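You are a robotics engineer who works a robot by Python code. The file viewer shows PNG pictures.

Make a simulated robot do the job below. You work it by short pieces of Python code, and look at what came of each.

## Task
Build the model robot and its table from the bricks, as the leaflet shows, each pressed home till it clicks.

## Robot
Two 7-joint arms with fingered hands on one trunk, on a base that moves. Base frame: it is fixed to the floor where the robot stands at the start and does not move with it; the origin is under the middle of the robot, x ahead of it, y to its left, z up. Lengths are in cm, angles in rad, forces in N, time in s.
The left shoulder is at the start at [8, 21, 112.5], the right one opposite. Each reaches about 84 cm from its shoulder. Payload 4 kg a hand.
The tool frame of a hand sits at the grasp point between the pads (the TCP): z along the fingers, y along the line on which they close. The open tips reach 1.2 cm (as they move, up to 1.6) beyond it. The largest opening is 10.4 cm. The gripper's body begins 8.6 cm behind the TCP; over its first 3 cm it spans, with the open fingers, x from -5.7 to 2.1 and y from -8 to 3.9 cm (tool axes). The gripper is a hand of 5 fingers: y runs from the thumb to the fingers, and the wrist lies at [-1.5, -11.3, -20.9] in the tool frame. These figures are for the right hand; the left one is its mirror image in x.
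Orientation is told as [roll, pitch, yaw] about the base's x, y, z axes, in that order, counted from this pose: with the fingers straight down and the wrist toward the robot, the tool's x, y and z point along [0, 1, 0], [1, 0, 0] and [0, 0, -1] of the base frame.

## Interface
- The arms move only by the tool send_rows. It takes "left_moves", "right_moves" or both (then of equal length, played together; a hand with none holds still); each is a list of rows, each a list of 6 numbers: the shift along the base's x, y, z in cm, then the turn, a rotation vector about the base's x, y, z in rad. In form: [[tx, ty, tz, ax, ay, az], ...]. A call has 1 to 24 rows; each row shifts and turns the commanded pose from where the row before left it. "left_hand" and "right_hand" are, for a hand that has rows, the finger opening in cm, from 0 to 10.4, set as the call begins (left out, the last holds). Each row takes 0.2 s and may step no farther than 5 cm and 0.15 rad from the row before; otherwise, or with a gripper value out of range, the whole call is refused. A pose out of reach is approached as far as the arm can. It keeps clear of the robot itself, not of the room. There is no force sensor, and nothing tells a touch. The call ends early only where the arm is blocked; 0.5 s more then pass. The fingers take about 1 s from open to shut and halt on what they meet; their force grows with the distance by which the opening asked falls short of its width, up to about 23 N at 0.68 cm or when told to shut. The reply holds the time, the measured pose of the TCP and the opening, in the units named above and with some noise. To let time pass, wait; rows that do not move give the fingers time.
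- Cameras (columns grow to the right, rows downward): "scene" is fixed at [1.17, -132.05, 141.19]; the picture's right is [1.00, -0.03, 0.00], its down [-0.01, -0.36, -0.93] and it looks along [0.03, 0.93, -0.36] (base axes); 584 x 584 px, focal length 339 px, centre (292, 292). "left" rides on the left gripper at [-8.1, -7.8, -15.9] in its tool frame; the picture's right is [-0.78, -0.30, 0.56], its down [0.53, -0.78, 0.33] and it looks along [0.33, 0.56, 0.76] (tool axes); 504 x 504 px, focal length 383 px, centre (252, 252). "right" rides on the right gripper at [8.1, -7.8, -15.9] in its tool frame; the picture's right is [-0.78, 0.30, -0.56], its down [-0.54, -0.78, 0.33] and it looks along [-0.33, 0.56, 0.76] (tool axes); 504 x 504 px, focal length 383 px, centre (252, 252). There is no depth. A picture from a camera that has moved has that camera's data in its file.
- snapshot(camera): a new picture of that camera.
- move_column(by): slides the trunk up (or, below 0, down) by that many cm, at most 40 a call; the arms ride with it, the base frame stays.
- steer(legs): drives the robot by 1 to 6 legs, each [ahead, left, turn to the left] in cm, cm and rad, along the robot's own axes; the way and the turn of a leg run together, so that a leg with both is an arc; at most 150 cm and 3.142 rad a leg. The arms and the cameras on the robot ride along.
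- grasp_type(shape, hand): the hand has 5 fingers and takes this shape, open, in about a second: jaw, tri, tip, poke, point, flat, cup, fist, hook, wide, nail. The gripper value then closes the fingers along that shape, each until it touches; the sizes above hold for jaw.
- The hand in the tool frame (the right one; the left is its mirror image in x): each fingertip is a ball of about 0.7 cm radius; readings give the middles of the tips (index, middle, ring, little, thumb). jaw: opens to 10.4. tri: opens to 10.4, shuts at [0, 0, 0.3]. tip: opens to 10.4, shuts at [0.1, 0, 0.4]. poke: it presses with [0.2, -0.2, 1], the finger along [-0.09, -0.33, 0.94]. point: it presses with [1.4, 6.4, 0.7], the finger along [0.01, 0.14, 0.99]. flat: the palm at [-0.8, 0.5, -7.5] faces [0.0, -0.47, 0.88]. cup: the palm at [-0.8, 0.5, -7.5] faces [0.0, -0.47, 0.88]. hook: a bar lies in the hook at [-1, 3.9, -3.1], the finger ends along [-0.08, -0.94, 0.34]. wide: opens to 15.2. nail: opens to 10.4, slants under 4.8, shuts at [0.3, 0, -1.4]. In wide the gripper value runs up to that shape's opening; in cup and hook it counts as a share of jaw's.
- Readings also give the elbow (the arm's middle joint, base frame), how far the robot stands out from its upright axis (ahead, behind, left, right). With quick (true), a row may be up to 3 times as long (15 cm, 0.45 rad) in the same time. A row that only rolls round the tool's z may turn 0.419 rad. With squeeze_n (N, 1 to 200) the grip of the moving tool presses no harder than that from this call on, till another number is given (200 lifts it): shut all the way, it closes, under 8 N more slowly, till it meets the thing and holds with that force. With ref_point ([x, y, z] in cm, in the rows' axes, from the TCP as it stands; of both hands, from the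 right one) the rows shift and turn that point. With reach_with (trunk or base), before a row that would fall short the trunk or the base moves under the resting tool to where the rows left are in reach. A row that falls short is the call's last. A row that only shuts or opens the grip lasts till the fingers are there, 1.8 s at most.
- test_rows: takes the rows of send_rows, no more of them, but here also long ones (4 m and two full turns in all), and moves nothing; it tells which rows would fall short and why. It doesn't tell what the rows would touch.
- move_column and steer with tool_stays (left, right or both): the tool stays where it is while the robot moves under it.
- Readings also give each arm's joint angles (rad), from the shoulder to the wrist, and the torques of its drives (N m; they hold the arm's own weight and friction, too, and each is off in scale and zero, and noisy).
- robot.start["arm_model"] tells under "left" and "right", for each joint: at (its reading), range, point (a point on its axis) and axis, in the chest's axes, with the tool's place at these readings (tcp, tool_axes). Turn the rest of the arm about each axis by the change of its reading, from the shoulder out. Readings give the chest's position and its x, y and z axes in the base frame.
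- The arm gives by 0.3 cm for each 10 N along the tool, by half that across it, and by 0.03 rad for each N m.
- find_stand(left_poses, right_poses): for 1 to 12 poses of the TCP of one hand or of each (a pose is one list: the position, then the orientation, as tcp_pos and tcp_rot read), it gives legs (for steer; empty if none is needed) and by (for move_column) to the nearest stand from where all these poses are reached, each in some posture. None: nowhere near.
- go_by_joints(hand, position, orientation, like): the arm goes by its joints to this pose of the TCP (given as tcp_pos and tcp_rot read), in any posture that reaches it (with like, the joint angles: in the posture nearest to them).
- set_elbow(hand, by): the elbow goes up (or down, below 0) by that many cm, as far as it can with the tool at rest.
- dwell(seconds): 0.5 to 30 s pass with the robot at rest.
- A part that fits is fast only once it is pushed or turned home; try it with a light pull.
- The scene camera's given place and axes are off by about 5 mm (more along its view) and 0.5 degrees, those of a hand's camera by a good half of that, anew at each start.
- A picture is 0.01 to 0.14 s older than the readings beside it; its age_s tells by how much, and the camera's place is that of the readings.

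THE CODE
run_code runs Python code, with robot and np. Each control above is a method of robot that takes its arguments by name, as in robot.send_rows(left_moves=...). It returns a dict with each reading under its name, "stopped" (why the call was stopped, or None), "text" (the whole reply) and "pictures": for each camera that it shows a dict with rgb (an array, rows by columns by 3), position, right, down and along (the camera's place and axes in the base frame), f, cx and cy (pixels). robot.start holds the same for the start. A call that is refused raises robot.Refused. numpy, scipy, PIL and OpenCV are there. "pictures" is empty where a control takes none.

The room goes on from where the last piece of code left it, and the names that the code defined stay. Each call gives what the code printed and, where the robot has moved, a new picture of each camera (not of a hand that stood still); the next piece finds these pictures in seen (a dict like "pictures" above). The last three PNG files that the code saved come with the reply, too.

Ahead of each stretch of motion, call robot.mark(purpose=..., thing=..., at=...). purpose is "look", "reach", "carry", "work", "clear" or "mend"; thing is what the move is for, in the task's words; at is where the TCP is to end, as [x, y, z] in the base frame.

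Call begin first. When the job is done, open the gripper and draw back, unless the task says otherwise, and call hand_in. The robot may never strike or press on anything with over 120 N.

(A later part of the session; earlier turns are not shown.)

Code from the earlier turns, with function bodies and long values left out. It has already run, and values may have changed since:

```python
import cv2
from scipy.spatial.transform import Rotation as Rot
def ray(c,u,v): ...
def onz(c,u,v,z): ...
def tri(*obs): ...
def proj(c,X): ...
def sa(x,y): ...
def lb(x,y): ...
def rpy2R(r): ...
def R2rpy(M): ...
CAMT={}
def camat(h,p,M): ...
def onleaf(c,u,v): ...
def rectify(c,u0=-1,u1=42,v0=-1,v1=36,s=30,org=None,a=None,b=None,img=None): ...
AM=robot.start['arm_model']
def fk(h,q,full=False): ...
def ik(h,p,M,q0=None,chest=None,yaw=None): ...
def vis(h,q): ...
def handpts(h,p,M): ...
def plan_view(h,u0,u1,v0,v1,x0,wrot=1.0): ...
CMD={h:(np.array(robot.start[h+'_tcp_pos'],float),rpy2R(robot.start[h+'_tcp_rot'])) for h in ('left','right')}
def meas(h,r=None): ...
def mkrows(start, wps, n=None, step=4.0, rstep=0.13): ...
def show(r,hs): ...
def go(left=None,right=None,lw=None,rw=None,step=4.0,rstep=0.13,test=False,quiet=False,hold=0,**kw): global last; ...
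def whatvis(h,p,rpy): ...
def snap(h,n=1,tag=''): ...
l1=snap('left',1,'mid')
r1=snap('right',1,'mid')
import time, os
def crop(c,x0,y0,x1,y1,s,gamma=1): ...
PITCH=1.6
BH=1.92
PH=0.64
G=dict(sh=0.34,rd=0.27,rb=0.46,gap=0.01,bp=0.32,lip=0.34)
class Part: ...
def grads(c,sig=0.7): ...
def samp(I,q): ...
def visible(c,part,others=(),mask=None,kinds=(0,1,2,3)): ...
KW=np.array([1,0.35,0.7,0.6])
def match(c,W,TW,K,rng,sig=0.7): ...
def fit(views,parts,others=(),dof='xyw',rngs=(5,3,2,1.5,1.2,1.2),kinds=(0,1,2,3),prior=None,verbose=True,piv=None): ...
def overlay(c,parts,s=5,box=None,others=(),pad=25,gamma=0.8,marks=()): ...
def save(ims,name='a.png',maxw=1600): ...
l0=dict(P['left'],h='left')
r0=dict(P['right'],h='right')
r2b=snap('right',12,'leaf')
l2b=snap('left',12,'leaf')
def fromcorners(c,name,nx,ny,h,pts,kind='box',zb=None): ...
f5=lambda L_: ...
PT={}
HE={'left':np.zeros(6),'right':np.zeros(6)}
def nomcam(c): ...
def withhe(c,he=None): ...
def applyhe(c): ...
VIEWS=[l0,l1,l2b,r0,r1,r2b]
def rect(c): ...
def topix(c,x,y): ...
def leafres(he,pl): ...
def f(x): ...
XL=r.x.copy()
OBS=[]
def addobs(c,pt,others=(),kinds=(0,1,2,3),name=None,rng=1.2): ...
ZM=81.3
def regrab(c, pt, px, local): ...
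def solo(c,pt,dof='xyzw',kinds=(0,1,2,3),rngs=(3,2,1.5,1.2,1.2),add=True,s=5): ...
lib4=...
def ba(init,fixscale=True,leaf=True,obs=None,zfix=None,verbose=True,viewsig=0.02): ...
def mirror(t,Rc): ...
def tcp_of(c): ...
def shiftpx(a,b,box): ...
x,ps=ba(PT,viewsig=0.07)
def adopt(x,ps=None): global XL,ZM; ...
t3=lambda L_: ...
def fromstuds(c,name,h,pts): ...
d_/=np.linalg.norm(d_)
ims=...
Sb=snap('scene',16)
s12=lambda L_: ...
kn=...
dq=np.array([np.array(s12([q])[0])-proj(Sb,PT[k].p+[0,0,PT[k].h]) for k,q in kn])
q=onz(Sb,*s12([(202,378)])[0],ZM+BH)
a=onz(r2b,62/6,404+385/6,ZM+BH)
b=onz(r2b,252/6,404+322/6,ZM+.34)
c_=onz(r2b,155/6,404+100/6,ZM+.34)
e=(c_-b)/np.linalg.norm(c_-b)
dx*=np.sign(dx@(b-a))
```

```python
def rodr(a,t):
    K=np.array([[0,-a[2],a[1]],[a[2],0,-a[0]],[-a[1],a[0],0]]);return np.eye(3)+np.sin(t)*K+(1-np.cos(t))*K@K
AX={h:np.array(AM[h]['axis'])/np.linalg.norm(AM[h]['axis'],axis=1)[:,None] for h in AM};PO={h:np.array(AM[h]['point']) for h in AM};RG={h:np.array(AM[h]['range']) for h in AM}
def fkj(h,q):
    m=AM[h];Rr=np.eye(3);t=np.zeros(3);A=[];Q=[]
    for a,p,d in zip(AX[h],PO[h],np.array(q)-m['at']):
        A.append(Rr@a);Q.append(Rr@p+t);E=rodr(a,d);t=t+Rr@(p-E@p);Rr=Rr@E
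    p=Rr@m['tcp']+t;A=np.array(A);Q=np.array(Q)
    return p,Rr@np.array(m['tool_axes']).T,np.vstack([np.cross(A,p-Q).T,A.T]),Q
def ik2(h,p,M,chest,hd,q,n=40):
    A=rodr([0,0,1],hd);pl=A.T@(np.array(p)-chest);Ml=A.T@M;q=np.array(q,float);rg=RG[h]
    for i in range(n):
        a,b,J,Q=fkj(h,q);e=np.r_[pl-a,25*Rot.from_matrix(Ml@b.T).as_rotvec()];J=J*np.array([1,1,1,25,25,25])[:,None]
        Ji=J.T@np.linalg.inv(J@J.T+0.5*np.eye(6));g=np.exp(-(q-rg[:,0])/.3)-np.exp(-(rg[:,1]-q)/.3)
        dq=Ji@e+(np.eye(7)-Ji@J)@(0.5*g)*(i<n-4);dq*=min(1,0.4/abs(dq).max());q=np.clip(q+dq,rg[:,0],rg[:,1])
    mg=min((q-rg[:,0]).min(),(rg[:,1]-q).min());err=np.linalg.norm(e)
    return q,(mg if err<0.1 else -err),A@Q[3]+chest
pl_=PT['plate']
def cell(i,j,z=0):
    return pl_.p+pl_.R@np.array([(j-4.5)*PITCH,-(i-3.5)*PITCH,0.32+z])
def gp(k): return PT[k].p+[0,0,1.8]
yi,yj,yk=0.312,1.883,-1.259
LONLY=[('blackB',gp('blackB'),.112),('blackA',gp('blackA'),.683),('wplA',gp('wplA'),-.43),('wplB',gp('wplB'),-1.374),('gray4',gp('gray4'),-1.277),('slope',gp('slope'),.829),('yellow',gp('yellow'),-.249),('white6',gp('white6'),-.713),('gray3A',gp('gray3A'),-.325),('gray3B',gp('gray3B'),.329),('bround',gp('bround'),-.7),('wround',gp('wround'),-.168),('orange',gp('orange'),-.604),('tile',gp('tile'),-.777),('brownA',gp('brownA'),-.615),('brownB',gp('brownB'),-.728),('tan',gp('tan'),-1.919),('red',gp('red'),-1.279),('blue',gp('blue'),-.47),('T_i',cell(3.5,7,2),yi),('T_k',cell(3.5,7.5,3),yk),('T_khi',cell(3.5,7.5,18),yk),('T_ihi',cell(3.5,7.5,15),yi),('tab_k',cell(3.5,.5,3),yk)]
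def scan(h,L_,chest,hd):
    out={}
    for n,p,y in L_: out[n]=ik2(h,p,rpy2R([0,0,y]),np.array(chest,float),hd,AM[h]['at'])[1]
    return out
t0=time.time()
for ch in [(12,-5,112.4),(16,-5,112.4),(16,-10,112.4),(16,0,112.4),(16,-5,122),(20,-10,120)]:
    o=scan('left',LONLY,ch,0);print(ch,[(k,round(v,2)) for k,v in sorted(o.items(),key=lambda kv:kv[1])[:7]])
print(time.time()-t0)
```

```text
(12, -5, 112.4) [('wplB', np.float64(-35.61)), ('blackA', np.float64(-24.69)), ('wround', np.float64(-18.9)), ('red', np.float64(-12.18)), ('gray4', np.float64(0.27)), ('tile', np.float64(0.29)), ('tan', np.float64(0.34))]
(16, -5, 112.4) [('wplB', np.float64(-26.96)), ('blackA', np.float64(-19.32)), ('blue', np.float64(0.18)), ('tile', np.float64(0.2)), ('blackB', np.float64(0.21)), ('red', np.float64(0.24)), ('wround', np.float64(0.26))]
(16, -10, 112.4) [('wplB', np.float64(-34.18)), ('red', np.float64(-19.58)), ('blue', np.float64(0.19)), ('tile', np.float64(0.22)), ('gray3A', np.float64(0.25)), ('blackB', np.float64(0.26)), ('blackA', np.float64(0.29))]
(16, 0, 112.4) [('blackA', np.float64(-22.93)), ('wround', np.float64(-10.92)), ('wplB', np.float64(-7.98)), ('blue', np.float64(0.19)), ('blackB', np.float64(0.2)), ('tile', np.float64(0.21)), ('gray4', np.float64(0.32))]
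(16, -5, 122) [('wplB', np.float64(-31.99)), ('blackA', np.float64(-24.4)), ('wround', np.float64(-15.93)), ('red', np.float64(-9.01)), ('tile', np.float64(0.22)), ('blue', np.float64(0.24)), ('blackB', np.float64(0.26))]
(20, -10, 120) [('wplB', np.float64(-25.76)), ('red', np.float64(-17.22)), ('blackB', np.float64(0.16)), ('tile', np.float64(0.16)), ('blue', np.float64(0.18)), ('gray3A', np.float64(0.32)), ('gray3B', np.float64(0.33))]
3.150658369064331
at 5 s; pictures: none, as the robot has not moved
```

```python
LL=[('blackB',gp('blackB'),.112),('wplB',gp('wplB'),-1.374),('tile',gp('tile'),-.777),('brownB',gp('brownB'),-.728),('red',gp('red'),-1.279),('blue',gp('blue'),-.47),('T_i',cell(3.5,7,2),yi),('T_khi',cell(3.5,7.5,18),yk),('tab_k',cell(3.5,.5,3),yk)]
RL_=[('blackA',gp('blackA'),.683),('wplA',gp('wplA'),-.43),('gray4',gp('gray4'),.294),('slope',gp('slope'),.829),('yellow',gp('yellow'),-.249),('white6',gp('white6'),-.713),('gray3A',gp('gray3A'),-.325),('gray3B',gp('gray3B'),.329),('bround',gp('bround'),1.2),('wround',gp('wround'),1.4),('orange',gp('orange'),-.604),('brownA',gp('brownA'),.956),('tan',gp('tan'),1.223),('T_i',cell(5.5,7,2),yi),('T_j',cell(3.5,7.5,3),yj),('T_jhi',cell(3.5,7.5,18),yj),('T_ihi',cell(5.5,7.5,15),yi),('tab_j',cell(3.5,.5,3),yj)]
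for ch,hd in [((12,10,112.4),0),((12,14,112.4),0),((15,10,112.4),0),((15,14,112.4),0),((12,14,120),0),((10,16,112.4),0),((10,10,112.4),.2),((10,6,112.4),.3),((12,8,118),.2)]:
    o={'L'+k:v for k,v in scan('left',LL,ch,hd).items()};o.update({'R'+k:v for k,v in scan('right',RL_,ch,hd).items()})
    print(ch,hd,[(k,round(float(v),2)) for k,v in sorted(o.items(),key=lambda kv:kv[1])[:7]])
```

```text
(12, 10, 112.4) 0 [('Rwround', -11.21), ('LwplB', 0.08), ('RT_jhi', 0.11), ('RbrownA', 0.13), ('RT_j', 0.15), ('Rgray3A', 0.29), ('Rgray3B', 0.29)]
(12, 14, 112.4) 0 [('Rwround', -22.8), ('RbrownA', 0.14), ('Rgray3A', 0.25), ('Rbround', 0.28), ('Rgray3B', 0.29), ('Ltile', 0.3), ('LwplB', 0.37)]
(15, 10, 112.4) 0 [('RbrownA', 0.06), ('Rgray3B', 0.19), ('Rgray3A', 0.21), ('Ltile', 0.24), ('Rbround', 0.25), ('Rwround', 0.27), ('RwplA', 0.3)]
(15, 14, 112.4) 0 [('Rwround', -10.45), ('RbrownA', 0.07), ('Rgray3A', 0.16), ('Rbround', 0.17), ('Rgray3B', 0.19), ('Ltile', 0.26), ('RwplA', 0.32)]
(12, 14, 120) 0 [('Rwround', -17.64), ('LwplB', 0.12), ('RbrownA', 0.21), ('Rbround', 0.28), ('RT_j', 0.28), ('Ltile', 0.28), ('Rgray3B', 0.39)]
(10, 16, 112.4) 0 [('Rwround', -28.3), ('LwplB', 0.21), ('RbrownA', 0.22), ('Rgray3A', 0.31), ('Rbround', 0.33), ('RT_jhi', 0.34), ('RT_j', 0.37)]
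(10, 10, 112.4) 0.2 [('LwplB', -17.52), ('Rwround', -6.88), ('Rbround', 0.03), ('RbrownA', 0.03), ('Rgray3B', 0.16), ('Rgray3A', 0.21), ('RblackA', 0.32)]
(10, 6, 112.4) 0.3 [('LwplB', -37.43), ('RbrownA', -4.03), ('Lred', -0.44), ('Rbround', -0.27), ('Rgray3B', 0.11), ('RblackA', 0.19), ('Rgray3A', 0.19)]
(12, 8, 118) 0.2 [('LwplB', -26.26), ('RbrownA', -2.44), ('Rgray3B', 0.08), ('Rbround', 0.19), ('Rwround', 0.23), ('RblackA', 0.27), ('Rgray3A', 0.29)]
at 5 s; pictures: none, as the robot has not moved
```

```python
def resync(h):
    CMD[h]=meas(h)
robot.mark(purpose='reach',thing='first black 2x4 brick',at=[52.4,19.4,83.4])
last=robot.steer(legs=[[12.3,14.0,0]],tool_stays='both');print(last['stopped'],last['robot x, y, heading'],last['chest position']);show(last,('left','right'))
last=robot.grasp_type(shape='tri',hand='left');print(last['left_fingertips'],last['left_grip_width'])
HL=(PT['blackB'].p+[0,0,8.0],rpy2R([0,0,0.112]))
go(left=[HL],test=True)
print(last['text'])
```

```text
None [11.86, 14.55, -0.005] [12.39, 14.5, 112.47]
left t 9.6 pos [74.43 26.44 93.99] rot [-0.7   -0.371  0.238] err [ 0.23  0.34 -0.01] [ 0.    -0.001 -0.002] w 10.37 stop None
right t 9.6 pos [ 73.5  -13.16  96.63] rot [ 0.495 -0.269 -0.143] err [-0.6   0.24 -0.07] [-0.    -0.003 -0.002] w 10.36 stop None
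[[-0.89, 5.85, 0.38], [0.89, 5.9, 0.37], [2.57, -0.74, -5.24], [3.74, -0.88, -5.52], [0.02, -5.85, 0.27]] 10.19
6 every row is in reach
left fingertips at the last pose, as now bent (base frame): [[58.3, 19.4, 89.1], [58.3, 21.2, 89.0], [51.5, 22.2, 94.6], [51.2, 23.3, 95.0], [46.6, 19.1, 89.2]]
t: 10.5
left_tcp_pos: [74.44, 26.45, 93.99]
left_tcp_rot: [-0.7, -0.371, 0.238]
left_grip_width: 10.19
left_shape: tri
left_fingertips: [[-0.89, 5.85, 0.38], [0.89, 5.9, 0.37], [2.57, -0.74, -5.24], [3.74, -0.88, -5.52], [0.02, -5.85, 0.27]]
left_joint angles: [0.756, 0.686, -0.988, 1.726, 0.511, -0.843, 0.815]
left_joint torques: [-0.14, 10.07, 3.32, 5.84, -0.01, 1.21, -0.09]
left_elbow: [32.27, 49.38, 88.54]
right_tcp_pos: [73.51, -13.17, 96.61]
right_tcp_rot: [0.495, -0.269, -0.143]
right_grip_width: 10.36
right_shape: jaw
right_fingertips: [[0.61, 5.79, 0.29], [-1.13, 5.86, 0.33], [-2.79, 5.89, 0.05], [-4.29, 5.69, -1.89], [-0.04, -5.93, 0.21]]
right_joint angles: [1.072, 1.065, -1.066, 1.581, 1.082, -0.988, 0.487]
right_joint torques: [0.43, 12.06, 4.44, 2.95, 0.07, 0.97, -0.05]
right_elbow: [30.51, -30.36, 96.92]
trunk travel left (down, up): [-50.0, 34.0]
robot x, y, heading: [11.85, 14.54, -0.005]
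stands out: [68.8, 27.0, 41.7, 51.6]
chest position: [12.39, 14.49, 112.47]
chest axes: [[1.0, -0.0033, -0.0026], [0.0033, 1.0, 0.0005], [0.0026, -0.0005, 1.0]]
at 11 s; pictures: scene, right
```

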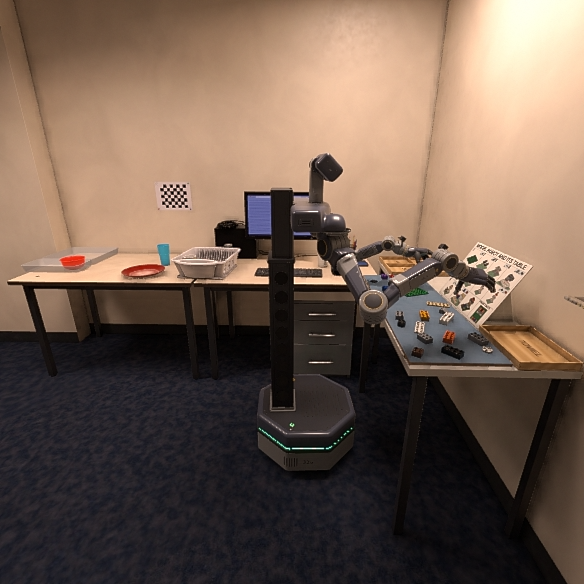

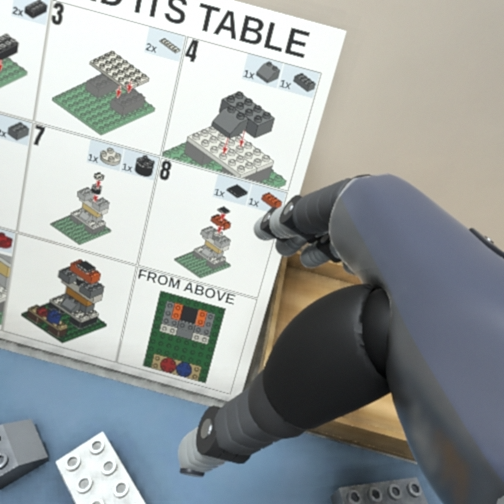

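```python
last=robot.grasp_type(shape='tri',hand='right')
for h in ('left','right'): resync(h)
def RZ(y): return rpy2R([0,0,y])
HL=(PT['blackB'].p+[0,0,7.0],RZ(0.112));HR=(PT['blackA'].p+[0,0,7.0],RZ(0.683))
go(left=[(HL[0]+[4,1,3],rpy2R([-0.12,-0.06,0.13])),HL],right=[(HR[0]+[3,4,3.5],rpy2R([0.08,-0.04,0.55])),HR],lw=5.0,rw=5.0)
print(last['left_fingertips'],last['right_fingertips'],last['left_elbow'],last['right_elbow'],last['left_joint angles'],last['right_joint angles'])
def look(h,n=6,tag=''):
    c=snap(h,n,tag);applyhe(c);return c
a=look('left');b=look('right')
save([crop(a,0,0,504,504,2),crop(b,0,0,504,504,2)],maxw=2100)
```

```text
left t 14.2 pos [52.27 19.17 88.26] rot [ 0.003 -0.001  0.112] err [-0.123 -0.187 -0.169] [ 0.003 -0.001  0.   ] w 4.89 stop None
right t 14.2 pos [ 57.39 -34.87  88.64] rot [ 0.    -0.004  0.681] err [ 0.043 -0.145  0.211] [ 0.003 -0.003 -0.002] w 4.83 stop None
[[-0.9, 3.16, 0.38], [0.98, 3.06, 0.42], [2.45, -0.67, -5.5], [3.67, -0.78, -6.22], [-0.03, -3.28, 0.35]] [[0.9, 3.21, 0.32], [-0.84, 3.08, 0.43], [-2.52, -0.63, -5.48], [-3.68, -0.87, -6.16], [0.03, -3.3, 0.36]] [41.11, 44.92, 93.29] [22.42, -34.16, 100.44] [0.347, 0.902, -1.3, 2.107, 0.325, -2.021, 1.286] [1.422, 1.18, -1.079, 1.223, 1.573, -1.513, -0.998]
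at 14 s; pictures: scene, right, left
```

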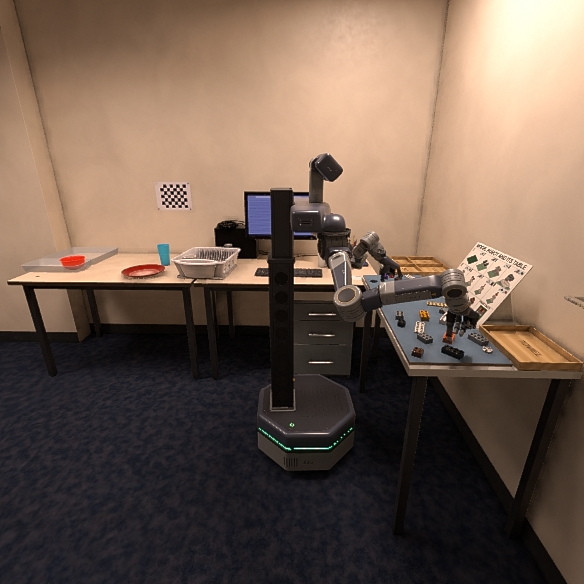

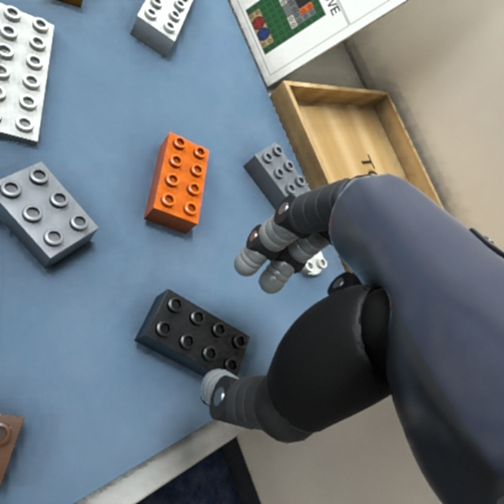

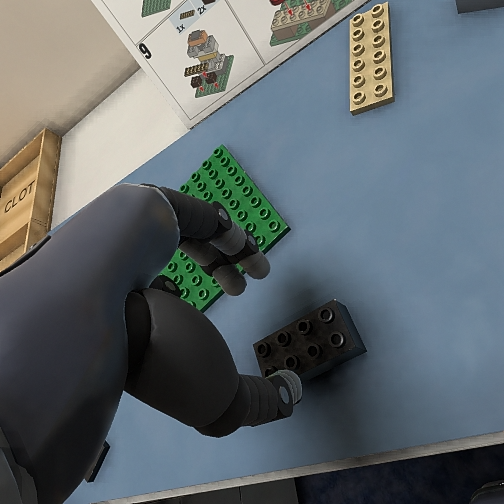

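```python
lib5=r'''
def t2px(h,X):
    t,Rc=CAMT[h];e=HE[h];B=Rc@Rot.from_rotvec(e[3:]).as_matrix();Y=(np.asarray(X,float)-(t+Rc@e[:3]))@B
    return 252+383.3*Y[...,:2]/Y[...,2:],Y[...,2]
def handmask(h,tips=None):
    tips=np.array(last[h+'_fingertips'] if tips is None else tips,float);q,z=t2px(h,tips)
    if h=='left': q[:,0]=504-q[:,0]
    m=np.zeros((504,504),np.uint8)
    cv2.fillPoly(m,[np.array([(325,200),(345,172),(400,172),(504,250),(504,504),(400,504),(380,405),(295,446),(262,425),(262,365),(280,325),(325,290),(325,272),(340,265),(325,240)])],1)
    def hull(cs):
        P_=np.vstack([np.array(c)+r*np.stack([np.cos(np.arange(16)*np.pi/8),np.sin(np.arange(16)*np.pi/8)],1) for c,r in cs]);cv2.fillConvexPoly(m,cv2.convexHull(P_.astype(np.int32)),1)
    r=383*0.72/z+3
    mid=0.5*q[0]+0.5*np.array([285,213])+[-4,-4]
    hull([(q[0],r[0]),(mid,r[0]+3)]);hull([(mid,r[0]+3),((292,213),23),((340,205),30)])
    for k in (1,2,3):
        if tips[k,2]>-4.5: hull([(q[k],r[k]),(0.5*q[k]+0.5*np.array([305,240])+[-3,-3],r[k]+2),((325,235),20)])
    hull([(q[4],r[4]+3),(0.6*q[4]+0.4*np.array([290,400])+[-3,8],r[4]+9)]);hull([(0.6*q[4]+0.4*np.array([290,400])+[-3,8],r[4]+9),((290,400),40)])
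    return m[:,::-1].copy() if h=='left' else m
def look(h,n=6,tag=''):
    c=snap(h,n,tag);applyhe(c);c['mask']=handmask(h);c['tips']=np.array(last[h+'_fingertips']);c['rd']=meas(h);c['cmd']=CMD[h];c['w']=last[h+'_grip_width'];return c
def maskview(c,s=2):
    im=crop(c,0,0,504,504,s,0.7).copy();cs,_=cv2.findContours(cv2.resize(c['mask'],None,fx=s,fy=s),cv2.RETR_LIST,cv2.CHAIN_APPROX_NONE);cv2.drawContours(im,cs,-1,(255,255,0),1)
    for q in t2px(c['h'],c['tips'])[0]: cv2.circle(im,(int(q[0]*s),int(q[1]*s)),3,(255,0,0),-1)
    return im
'''
exec(lib5)
a=look('left',8);b=look('right',8);VIEWS+=[a,b]
save([maskview(a),maskview(b)],'b.png',2100)
ims=[]
for c,ks in ((a,['blackB','tan','plate']),(b,['blackA','orange','gray3B','wplA','white6','gray4'])):
    for k in ks:
        q=PT[k].copy();fit(c,q,dof='xy',rngs=(9,7,5),kinds=(0,1,2),verbose=False);print(k,PT[k].p);solo(c,q,dof='xyw',s=4,kinds=(0,1,2) if k=='plate' else (0,1,2,3),add=False)
save(ims)
```

```text
blackB [52.393 19.357 81.429]
fit blackB   p [52.301 19.349 81.429] yaw -1.467 tilt [0. 0.] moved [ 0.006 -0.     0.   ] rms 0.33 q 0.28 n 305
tan [72.103  7.596 81.429]
fit tan      p [71.996  7.701 81.429] yaw -0.347 tilt [0. 0.] moved [ 0.058 -0.012 -0.002] rms 0.33 q 0.38 n 452
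plate [65.197 27.793 81.429]
fit plate    p [64.86  27.748 81.429] yaw 1.885 tilt [0. 0.] moved [ 0. -0. -0.] rms 0.25 q 0.43 n 318
blackA [ 57.347 -34.725  81.429]
fit blackA   p [ 57.543 -34.674  81.429] yaw -0.884 tilt [0. 0.] moved [ 0.001 -0.    -0.   ] rms 0.23 q 0.25 n 308
orange [ 61.05  -24.474  81.429]
fit orange   p [ 61.393 -24.616  81.429] yaw 0.967 tilt [0. 0.] moved [0.013 0.014 0.   ] rms 0.31 q 0.41 n 366
gray3B [ 51.942 -24.953  81.429]
fit gray3B   p [ 52.297 -25.076  81.429] yaw -1.241 tilt [0. 0.] moved [ 0.004  0.007 -0.001] rms 0.26 q 0.44 n 261
wplA [ 53.856 -15.145  81.429]
fit wplA     p [ 54.213 -15.323  81.429] yaw 1.140 tilt [0. 0.] moved [0.016 0.035 0.   ] rms 0.27 q 0.48 n 245
white6 [67.586 -8.396 81.429]
fit white6   p [67.894 -8.666 81.429] yaw 0.854 tilt [0. 0.] moved [0.005 0.007 0.   ] rms 0.21 q 0.48 n 193
gray4 [ 70.862 -26.196  81.429]
fit gray4    p [ 71.182 -26.396  81.429] yaw -1.259 tilt [0. 0.] moved [0.014 0.006 0.003] rms 0.29 q 0.33 n 192
at 14 s; pictures: a.png
```

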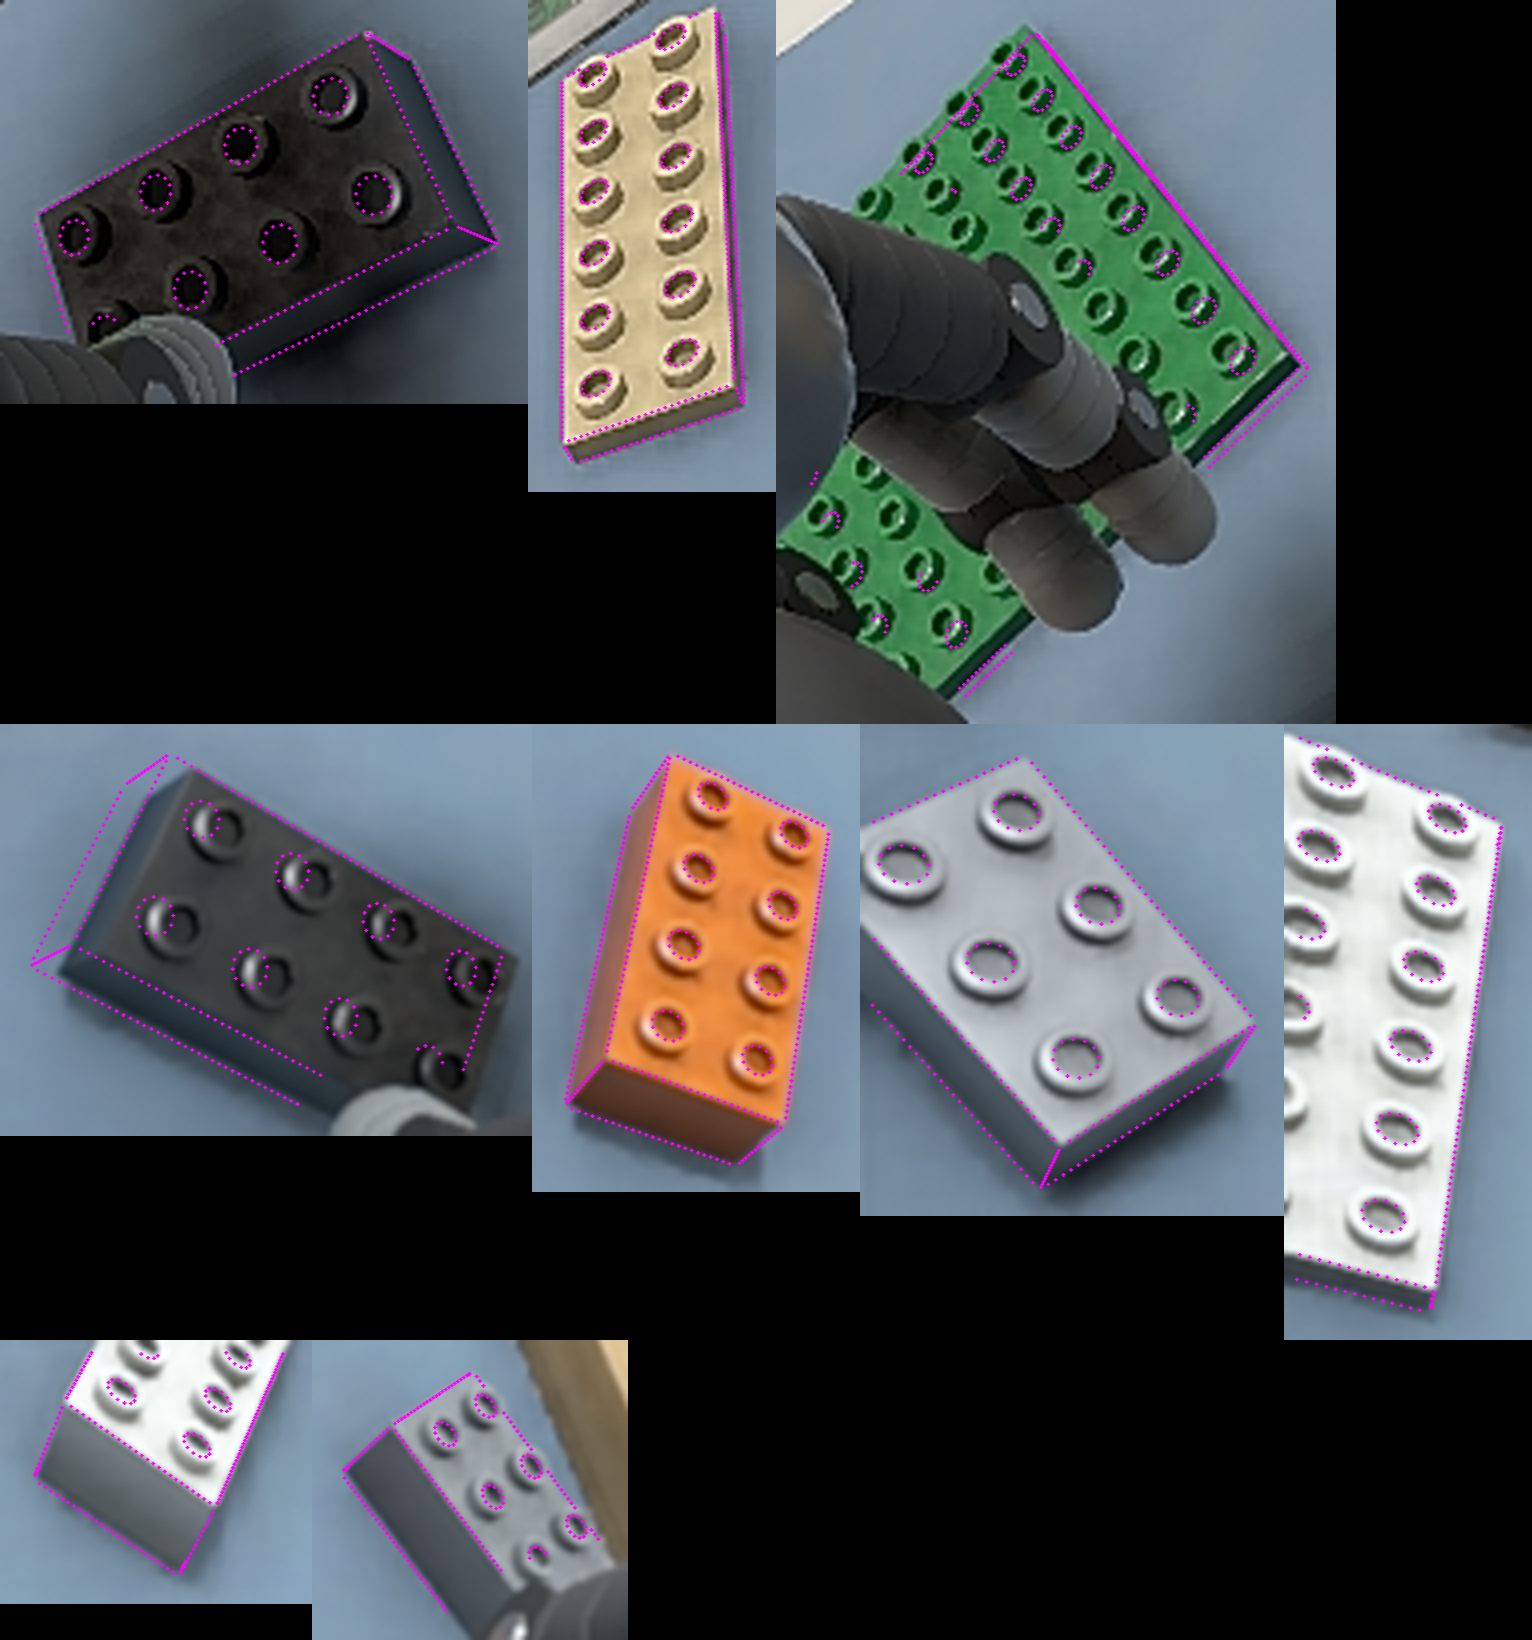

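```python
lib6=r'''
def coarse(c,parts,others=(),r=14,yaws=(0,),kinds=(0,1,2,3),verbose=False):
    if isinstance(parts,Part): parts=[parts]
    I=grads(c,0.8);gx=np.gradient(I,axis=1);gy=np.gradient(I,axis=0);Jxx=(gx*gx).sum(2);Jyy=(gy*gy).sum(2);Jxy=(gx*gy).sum(2)
    best=None;O=parts[0].p+parts[0].R[:,2]*parts[0].h;d=np.arange(-r,r+1);N=I.shape[0]
    for yw in yaws:
        Rz=Rot.from_euler('z',yw).as_matrix();ps=[p.copy(O+Rz@(p.p-O),Rz@p.R) for p in parts];Q=[];NN=[];WW=[]
        for pt in ps:
            X,T,K=visible(c,pt,list(others)+ps,kinds=kinds)
            if len(X)<3: continue
            W=pt.p+X@pt.R.T;q=proj(c,W);t=proj(c,W+0.05*T@pt.R.T)-q;t/=np.linalg.norm(t,axis=1)[:,None]+1e-9;Q.append(q);NN.append(t);WW.append(KW[K])
        if not Q: return
        q=np.vstack(Q);t=np.vstack(NN);w=np.concatenate(WW)
        xi=np.clip(q[:,0].astype(int)[:,None,None]+d[None,None,:],0,N-1);yi=np.clip(q[:,1].astype(int)[:,None,None]+d[None,:,None],0,N-1)
        tx,ty=t[:,0,None,None],t[:,1,None,None];A,B,C=Jxx[yi,xi],Jyy[yi,xi],Jxy[yi,xi]
        gn=np.sqrt(np.maximum(A*ty*ty+B*tx*tx-2*C*tx*ty,0));gt=np.sqrt(np.maximum(A*tx*tx+B*ty*ty+2*C*tx*ty,0))
        s=(np.tanh((gn-gt)/0.025)*w[:,None,None]*(c['mask'][yi,xi]==0)).sum(0)/w.sum();j,i=np.unravel_index(s.argmax(),s.shape)
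        if best is None or s[j,i]>best[0]: best=(s[j,i],Rz,d[i],d[j],yw)
    s,Rz,dx,dy,yw=best;q=proj(c,O);sh=onz(c,q[0]+dx,q[1]+dy,O[2])-O
    for p in parts: p.p=O+Rz@(p.p-O)+sh;p.R=Rz@p.R
    if verbose: print('coarse',parts[0].name,round(s,2),dx,dy,yw)
def locate(c,parts,others=(),dof='xyw',r=14,yaws=(0,),kinds=(0,1,2,3),**kw):
    coarse(c,parts,others,r,yaws,kinds);return fit(c,parts,others,dof=dof,rngs=(1.8,1.5,1.2,1.2),kinds=kinds,**kw)
'''
exec(lib6)
ims=[]
for c,ks in ((a,['blackB','tan','plate']),(b,['blackA','orange','gray3B','wplA','white6','gray4']),(l0,['blackB','tan','brownB']),(l1,['blackB','brownB']),(r0,['blackA'])):
    for k in ks:
        q=PT[k].copy();locate(c,q,dof='xyzw',prior={'z':0.5});addobs(c,q)
        if c is a or k=='blackA': ims.append(overlay(c,[q],4,pad=8))
save(ims)
lib4=lib4.replace("x0=np.r_[HE['left'],HE['right'],XL[12:],ZM,0,0,","x0=np.r_[HE['left'],HE['right'],XL[12:],ZM,0,0,np.zeros(6),").replace("18+3*","24+3*").replace("21+3*i","27+3*i")
lib4=lib4.replace("            dz=getattr","            Y[:,2]+=np.clip(X[:,2]/pt.h,0,1)*(x[18] if pt.h>1.5 else x[19] if pt.h>0.4 else 0)+isS*x[20]\n            dz=getattr")
lib4=lib4.replace("k['position']=k['position']+x[o2+3*i:o2+3*i+3];","k['position']=k['position']+x[o2+3*i:o2+3*i+3]+(0 if 'tips' in c else x[21:24]);")
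lib4=lib4.replace("x[o1:o2]/0.05,","x[o1:o2]/0.05,x[18:21]/0.1,x[21:24]/[.2,.2,.01],").replace("        print('bias'","        print('dH',x[18:21],sd[18:21],'odo',x[21:24]);print('bias'")
exec(lib4)
x,ps=ba(PT,viewsig=0.07);print(ps)
```

```text
fit blackB   p [52.436 19.456 81.089] yaw -1.467 tilt [0. 0.] moved [ 0.101  0.082 -0.341 -0.008] rms 0.24 q 0.39 n 305
fit tan      p [72.206  7.674 81.247] yaw -0.348 tilt [0. 0.] moved [ 0.228 -0.053 -0.183  0.   ] rms 0.29 q 0.42 n 453
fit plate    p [65.138 27.816 81.606] yaw 1.885 tilt [0. 0.] moved [-0.181 -0.202  0.177  0.002] rms 0.30 q 0.37 n 518
fit blackA   p [ 57.955 -34.968  81.15 ] yaw -0.887 tilt [0. 0.] moved [ 0.119 -0.028 -0.279  0.001] rms 0.27 q 0.35 n 302
fit orange   p [ 61.483 -24.564  81.289] yaw 0.966 tilt [0. 0.] moved [ 0.086  0.042 -0.14  -0.001] rms 0.31 q 0.41 n 366
fit gray3B   p [ 52.327 -25.04   81.316] yaw -1.241 tilt [0. 0.] moved [ 0.013 -0.006 -0.113  0.001] rms 0.20 q 0.51 n 261
fit wplA     p [ 54.201 -15.347  81.457] yaw 1.140 tilt [0. 0.] moved [-0.032 -0.005  0.028 -0.001] rms 0.27 q 0.48 n 244
fit white6   p [67.862 -8.699 81.464] yaw 0.855 tilt [0. 0.] moved [-0.108 -0.082  0.035 -0.003] rms 0.21 q 0.48 n 193
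fit gray4    p [ 71.152 -26.409  81.458] yaw -1.260 tilt [0. 0.] moved [-0.118 -0.052  0.028  0.017] rms 0.29 q 0.34 n 192
fit blackB   p [52.581 19.257 81.098] yaw -1.471 tilt [0. 0.] moved [ 0.081 -0.035 -0.331 -0.012] rms 0.25 q 0.45 n 366
fit tan      p [72.135  7.582 81.392] yaw -0.348 tilt [0. 0.] moved [ 0.032 -0.014 -0.037  0.   ] rms 0.22 q 0.52 n 465
fit brownB   p [64.557 42.134 81.239] yaw -2.310 tilt [0. 0.] moved [ 0.035  0.068 -0.19  -0.012] rms 0.28 q 0.44 n 240
fit blackB   p [52.339 19.341 81.364] yaw -1.479 tilt [0. 0.] moved [-0.002 -0.121 -0.065 -0.02 ] rms 0.18 q 0.45 n 168
fit brownB   p [64.437 42.241 81.243] yaw -2.303 tilt [0. 0.] moved [ 0.02  -0.011 -0.186 -0.004] rms 0.31 q 0.42 n 241
fit blackA   p [ 57.295 -34.542  81.215] yaw -0.890 tilt [0. 0.] moved [ 0.153  0.077 -0.214 -0.003] rms 0.24 q 0.34 n 366
L [-0.037 -0.27  -0.228 -0.001 -0.004 -0.003] sd [0.168 0.12  0.175 0.001 0.001 0.002]
R [-0.015  0.066  0.448 -0.001 -0.002 -0.003] sd [0.117 0.107 0.145 0.001 0.001 0.002]
ZM 81.397 (0.108) scale 0.0000 (0.0000) bp 0.095 cost 1253.1 leaf [ 0.206  0.001 -0.015]
dH [-0.09  -0.06   0.073] [0.008 0.013 0.004] odo [ 0.    -0.058  0.   ]
bias [-0.001  0.023 -0.016  0.028  0.008  0.006  0.016 -0.012  0.006  0.001 -0.029 -0.021  0.012 -0.05  -0.017 -0.016  0.008  0.004  0.042 -0.02  -0.009
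 -0.025 -0.015 -0.011 -0.013]
view [0.114 0.11  0.043 0.185 0.075 0.166 0.092 0.079]
{'blackA': array([ 57.878, -34.521,  -0.885]), 'blackB': array([52.41 , 19.512, -1.475]), 'brownB': array([64.576, 42.353, -2.308]), 'gray3B': array([ 52.39 , -24.721,  -1.242]), 'gray4': array([ 71.342, -26.017,  -1.272]), 'orange': array([ 61.474, -24.243,   0.964]), 'plate': array([65.213, 27.969,  1.881]), 'tan': array([71.939,  7.799, -0.351]), 'white6': array([68.04 , -8.202,  0.857]), 'wplA': array([ 54.298, -14.972,   1.14 ])}
at 14 s; pictures: a.png
```

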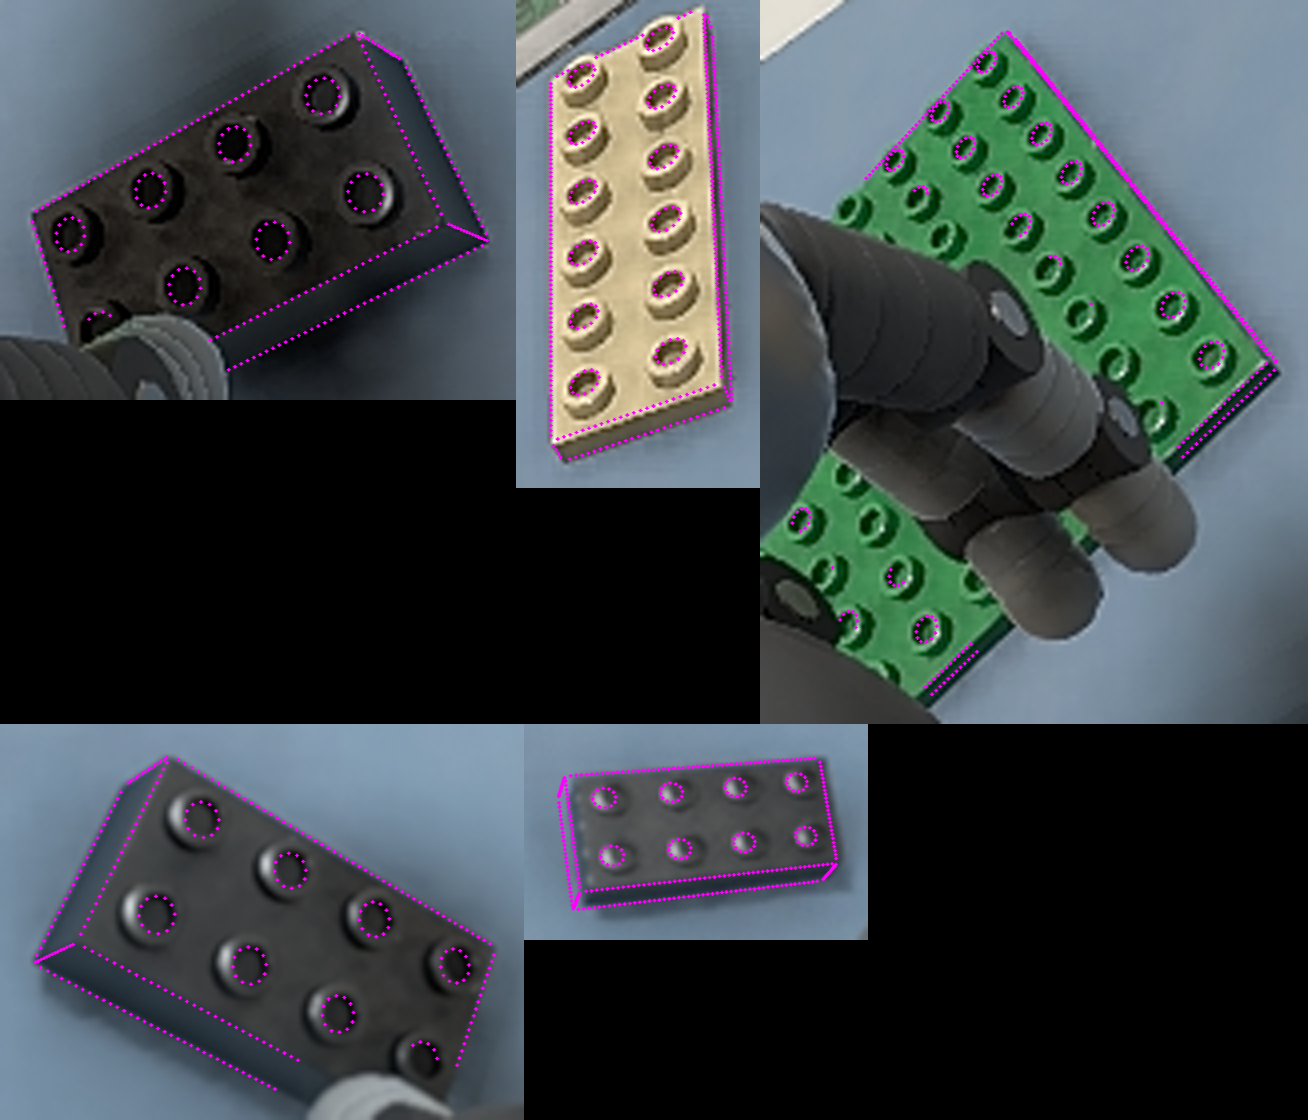

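```python
adopt(x,ps)
pairs=[(o[0],o[1]) for o in OBS]
def rematch(pairs,show=()):
    OBS.clear();ims=[]
    for c,k in pairs:
        q=PT[k].copy();locate(c,q,dof='xyzw',prior={'z':0.3},r=6,verbose=False);addobs(c,q)
        if any(c is s for s in show): ims.append(overlay(c,[q],5,pad=8))
    return ims
G['sh']=0.43;PT['plate'].h=0.46
lib4=lib4.replace("x[19] if pt.h>0.4 else 0","x[19] if pt.h>0.55 else x[17]").replace("+(x[17] if nm.startswith('plate') else 0)","");exec(lib4)
for it in range(2):
    ims=rematch(pairs,(a,b));x,ps=ba(PT,viewsig=0.08);adopt(x,ps)
save(ims,maxw=1900)
```

```text
L [ 0.082 -0.001 -0.293  0.001 -0.005 -0.   ] sd [0.177 0.125 0.183 0.001 0.001 0.002]
R [ 0.11   0.114  0.443 -0.003 -0.005 -0.004] sd [0.128 0.117 0.154 0.001 0.001 0.002]
ZM 81.280 (0.114) scale -0.0000 (0.0000) bp 0.054 cost 881.6 leaf [ 0.101 -0.003 -0.012]
dH [-0.082 -0.052  0.027] [0.008 0.013 0.004] odo [ 0.072 -0.058 -0.   ]
bias [-0.01  -0.023 -0.014  0.03   0.013  0.01   0.012 -0.008  0.01   0.013 -0.023 -0.019  0.034 -0.028 -0.012 -0.006  0.009  0.011  0.006 -0.016 -0.008
 -0.022 -0.014 -0.007 -0.026]
view [0.103 0.096 0.039 0.135 0.089 0.11  0.066 0.089]
L [ 0.04  -0.031 -0.244  0.001 -0.006  0.001] sd [0.176 0.125 0.183 0.001 0.001 0.002]
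R [ 0.014  0.081  0.527 -0.001 -0.004 -0.002] sd [0.128 0.116 0.155 0.001 0.001 0.002]
ZM 81.299 (0.115) scale 0.0000 (0.0000) bp 0.051 cost 995.6 leaf [ 0.023  0.    -0.014]
dH [-0.092 -0.064  0.022] [0.008 0.013 0.004] odo [ 0.035 -0.068 -0.   ]
bias [-0.013 -0.024 -0.017  0.029  0.011  0.007  0.016 -0.01   0.01   0.005 -0.023 -0.019  0.035 -0.039 -0.016 -0.012  0.009  0.007  0.035 -0.016 -0.008
 -0.022 -0.014 -0.007 -0.01 ]
view [0.116 0.098 0.042 0.173 0.067 0.149 0.055 0.084]
at 14 s; pictures: none, as the robot has not moved
```

```python
G['sh']=0.45;PT['plate'].h=0.5
def cell(i,j,z=0,pl=None):
    pl=PT['plate'] if pl is None else pl
    return pl.p+pl.R@np.array([(j-4.5)*PITCH,-(i-3.5)*PITCH,pl.h+z])
def chest(): 
    A=np.array(last['chest axes']);return np.array(last['chest position']),np.arctan2(A[0,1],A[0,0])
def selfmotion(h,p,M,q):
    C,hd=chest();A=rodr([0,0,1],hd);pl=A.T@(p-C);Ml=A.T@M
    out=[]
    for sg in (-1,1):
        qq=np.array(q,float);prev=None
        for k in range(9):
            for i in range(8):
                a_,b_,J,Q=fkj(h,qq);e=np.r_[pl-a_,25*Rot.from_matrix(Ml@b_.T).as_rotvec()];J=J*np.array([1,1,1,25,25,25])[:,None];qq=qq+np.linalg.pinv(J)@e
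            if k%2==0 and (k or sg==1): out.append((sg*k,qq.copy(),A@Q[3]+C))
            n=np.linalg.svd(J)[2][-1]
            n*=np.sign(n@prev) if prev is not None else sg*np.sign(n[1]);prev=n;qq=qq+0.2*n
    for k,qq,el in sorted(out,key=lambda o:o[0]): print(k,qq.round(2),'margin %.2f'%min((qq-RG[h][:,0]).min(),(RG[h][:,1]-qq).min()),el.round(0))
selfmotion('left',*CMD['left'],last['left_joint angles'])
print();selfmotion('left',cell(1.5,6.5,2),RZ(0.31),last['left_joint angles'])
for c,k in ((a,'blackB'),(b,'blackA')):
    locate(c,PT[k],r=6)
save([overlay(a,[PT['blackB']],6),overlay(b,[PT['blackA']],6)],maxw=2000)
```

```text
-8 [-0.31  0.42 -0.39  2.11 -0.33 -2.02  0.6 ] margin -0.01 [31. 33. 84.]
-6 [-0.08  0.48 -0.66  2.11 -0.21 -2.05  0.73] margin -0.04 [33. 36. 85.]
-4 [ 0.12  0.58 -0.91  2.11 -0.06 -2.07  0.88] margin -0.06 [35. 39. 87.]
-2 [ 0.26  0.72 -1.12  2.11  0.13 -2.06  1.07] margin -0.05 [38. 42. 89.]
0 [ 0.35  0.9  -1.3   2.11  0.33 -2.02  1.28] margin -0.01 [41. 45. 94.]
2 [ 0.4   1.11 -1.45  2.11  0.53 -1.93  1.49] margin 0.08 [44. 48. 99.]
4 [ 0.42  1.33 -1.58  2.11  0.72 -1.8   1.68] margin 0.21 [ 46.  49. 106.]
6 [ 0.4   1.57 -1.72  2.11  0.88 -1.62  1.85] margin 0.38 [ 47.  49. 113.]
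8 [ 0.35  1.81 -1.86  2.11  1.01 -1.43  1.99] margin 0.35 [ 47.  47. 120.]

-8 [ 0.04  0.38 -0.33  1.91 -0.24 -1.72  0.51] margin 0.28 [30. 36. 84.]
-6 [ 0.27  0.42 -0.62  1.91 -0.15 -1.74  0.61] margin 0.26 [31. 39. 85.]
-4 [ 0.48  0.51 -0.89  1.91 -0.04 -1.76  0.74] margin 0.25 [32. 43. 86.]
-2 [ 0.64  0.65 -1.14  1.91  0.11 -1.75  0.91] margin 0.26 [33. 47. 88.]
0 [ 0.73  0.84 -1.35  1.91  0.28 -1.71  1.11] margin 0.30 [36. 51. 92.]
2 [ 0.76  1.06 -1.53  1.91  0.46 -1.63  1.31] margin 0.38 [38. 55. 98.]
4 [ 0.75  1.29 -1.69  1.91  0.62 -1.51  1.51] margin 0.50 [ 40.  57. 104.]
6 [ 0.71  1.52 -1.85  1.91  0.77 -1.36  1.69] margin 0.64 [ 42.  56. 112.]
8 [ 0.62  1.74 -2.02  1.91  0.89 -1.18  1.86] margin 0.42 [ 43.  54. 119.]
fit blackB   p [52.215 19.609 81.299] yaw -1.477 tilt [0. 0.] moved [-0.032 -0.011  0.004] rms 0.33 q 0.32 n 305
fit blackA   p [ 57.792 -34.551  81.299] yaw -0.884 tilt [0. 0.] moved [-0.09   0.026  0.002] rms 0.28 q 0.26 n 300
at 14 s; pictures: a.png
```

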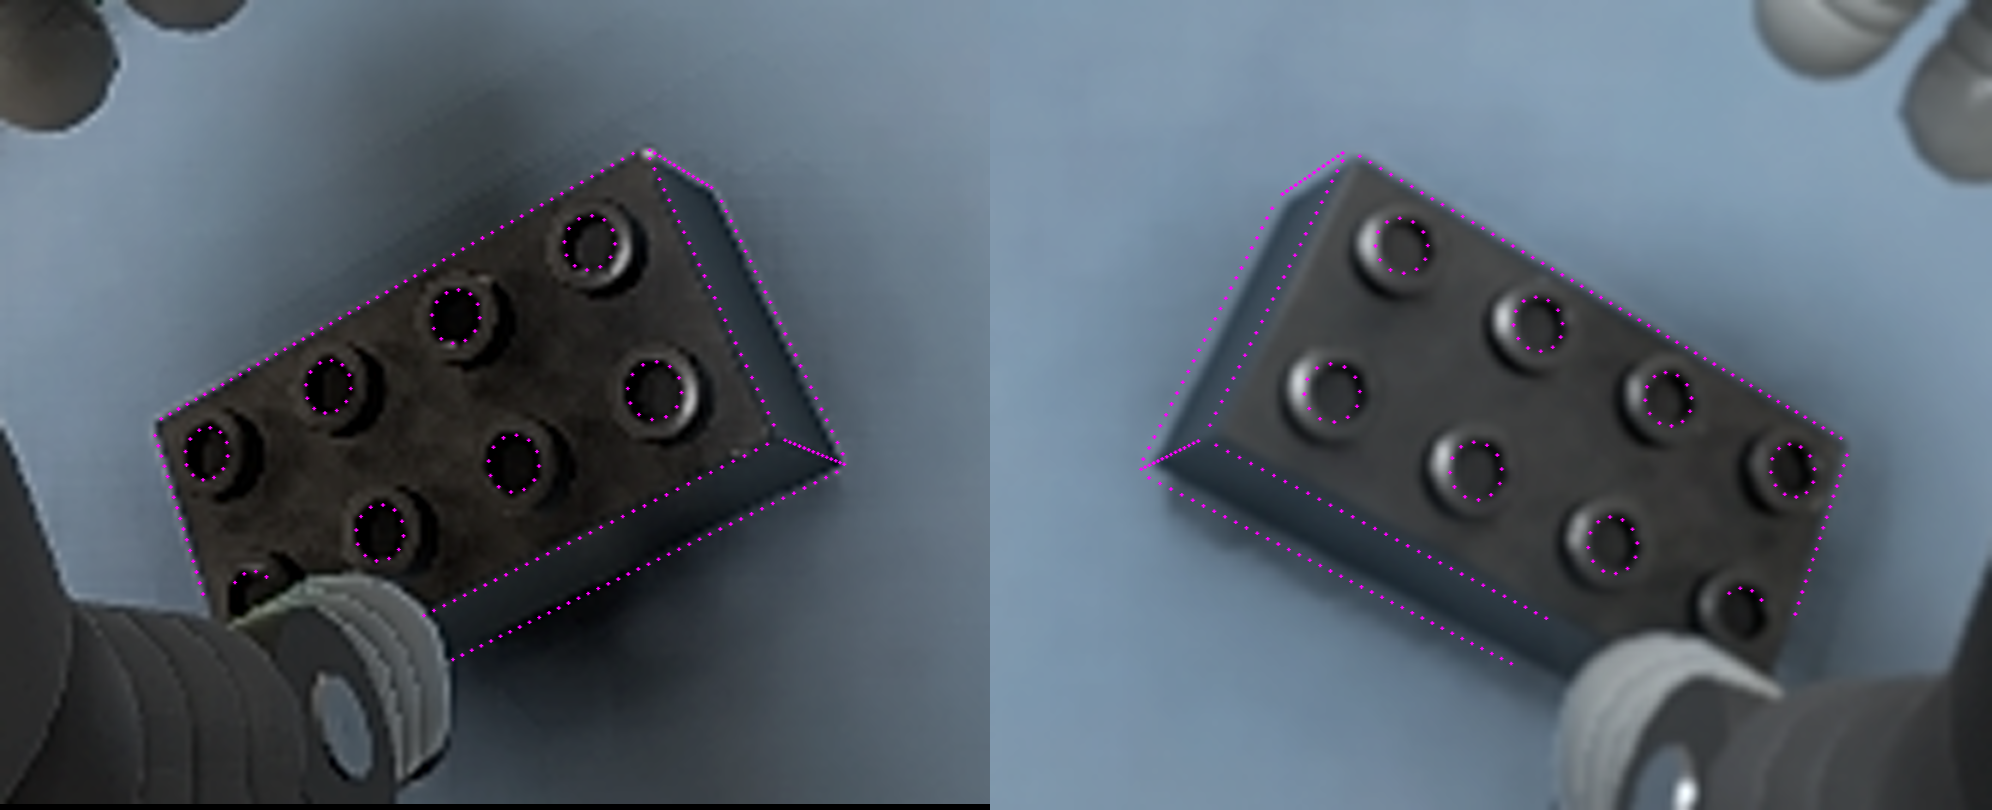

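```python
lib7=r'''
GAM=1.6
def lin(c,sig):
    key=('l',sig,GAM)
    if key not in c: c[key]=cv2.GaussianBlur((c['rgb'].astype(np.float32)/255)**GAM,(0,0),sig)
    return c[key]
def match(c,W,TW,K,rng,sig=0.6):
    sig=min(sig,0.6) if sig<0.9 else sig
    q=proj(c,W);t=proj(c,W+0.05*TW)-q;tl=np.linalg.norm(t,axis=1);t/=tl[:,None]+1e-9;n=np.stack([-t[:,1],t[:,0]],1)
    s=np.arange(-rng-.25,rng+.26,0.25);I=lin(c,sig);pr=0;mu=0
    for k in (-0.6,0,0.6):
        Q=q[:,None]+s[None,:,None]*n[:,None]+k*t[:,None];A=samp(I,Q+0.5*n[:,None]);B=samp(I,Q-0.5*n[:,None]);pr=pr+(A-B)/3;mu=mu+(A+B).mean((1,2))/6
    g=np.linalg.norm(pr,axis=2)*(0.5/GAM*(mu+0.02**GAM)**(0.5/GAM-1))[:,None];pk=(g[:,1:-1]>=g[:,:-2])&(g[:,1:-1]>=g[:,2:])
    sc=np.where(pk,g[:,1:-1]*np.exp(-0.5*(s[1:-1]/(0.8*rng))**2),0);i=sc.argmax(1)+1;r=np.arange(len(q))
    a,b,cc=g[r,i-1],g[r,i],g[r,i+1];off=s[i]+0.25*np.clip(0.5*(a-cc)/(a-2*b+cc-1e-9),-.5,.5)
    w=np.where(sc.max(1)>0,np.clip(b/0.06,0,1),0)*KW[K]*(tl>0.15)
    return q+off[:,None]*n,n,w
'''
exec(lib7)
print([k for c,k in pairs])
for GAM in (1.0,2.2):
    rematch(pairs);x,ps=ba(PT,viewsig=0.08)
```

```text
['plate', 'plate', 'plate', 'white6', 'wplA', 'orange', 'gray4', 'gray3B', 'white6', 'gray4', 'blackB', 'tan', 'plate', 'blackA', 'orange', 'gray3B', 'wplA', 'white6', 'gray4', 'blackB', 'tan', 'brownB', 'blackB', 'brownB', 'blackA']
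L [ 0.009 -0.048 -0.274 -0.    -0.005  0.001] sd [0.176 0.126 0.182 0.001 0.001 0.002]
R [ 0.109  0.136  0.417 -0.003 -0.005 -0.003] sd [0.128 0.116 0.154 0.001 0.001 0.002]
ZM 81.295 (0.114) scale -0.0000 (0.0000) bp 0.018 cost 774.2 leaf [ 0.092 -0.003 -0.013]
dH [-0.067 -0.047 -0.002] [0.008 0.013 0.004] odo [ 0.087 -0.076 -0.   ]
bias [-0.009 -0.018 -0.017  0.017  0.005  0.007  0.002 -0.013  0.004  0.007 -0.022 -0.023  0.03  -0.028 -0.01  -0.011  0.001  0.004 -0.001 -0.004 -0.011
 -0.019 -0.016 -0.003 -0.022]
view [0.107 0.089 0.05  0.139 0.091 0.096 0.066 0.088]
L [-0.066 -0.105 -0.248 -0.001 -0.005  0.002] sd [0.177 0.126 0.181 0.001 0.001 0.002]
R [ 0.078  0.17   0.373 -0.003 -0.004 -0.004] sd [0.128 0.116 0.152 0.001 0.001 0.002]
ZM 81.276 (0.114) scale -0.0000 (0.0000) bp 0.064 cost 714.6 leaf [ 0.117 -0.001 -0.013]
dH [-0.026 -0.032 -0.008] [0.008 0.013 0.004] odo [ 0.092 -0.09   0.   ]
bias [-0.007 -0.011 -0.023 -0.003 -0.013 -0.009 -0.007 -0.019 -0.01  -0.001 -0.021 -0.025  0.006 -0.022 -0.013 -0.021 -0.01  -0.008 -0.007 -0.001 -0.015
 -0.014 -0.017  0.007 -0.013]
view [0.116 0.087 0.065 0.149 0.092 0.087 0.075 0.071]
at 14 s; pictures: none, as the robot has not moved
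```

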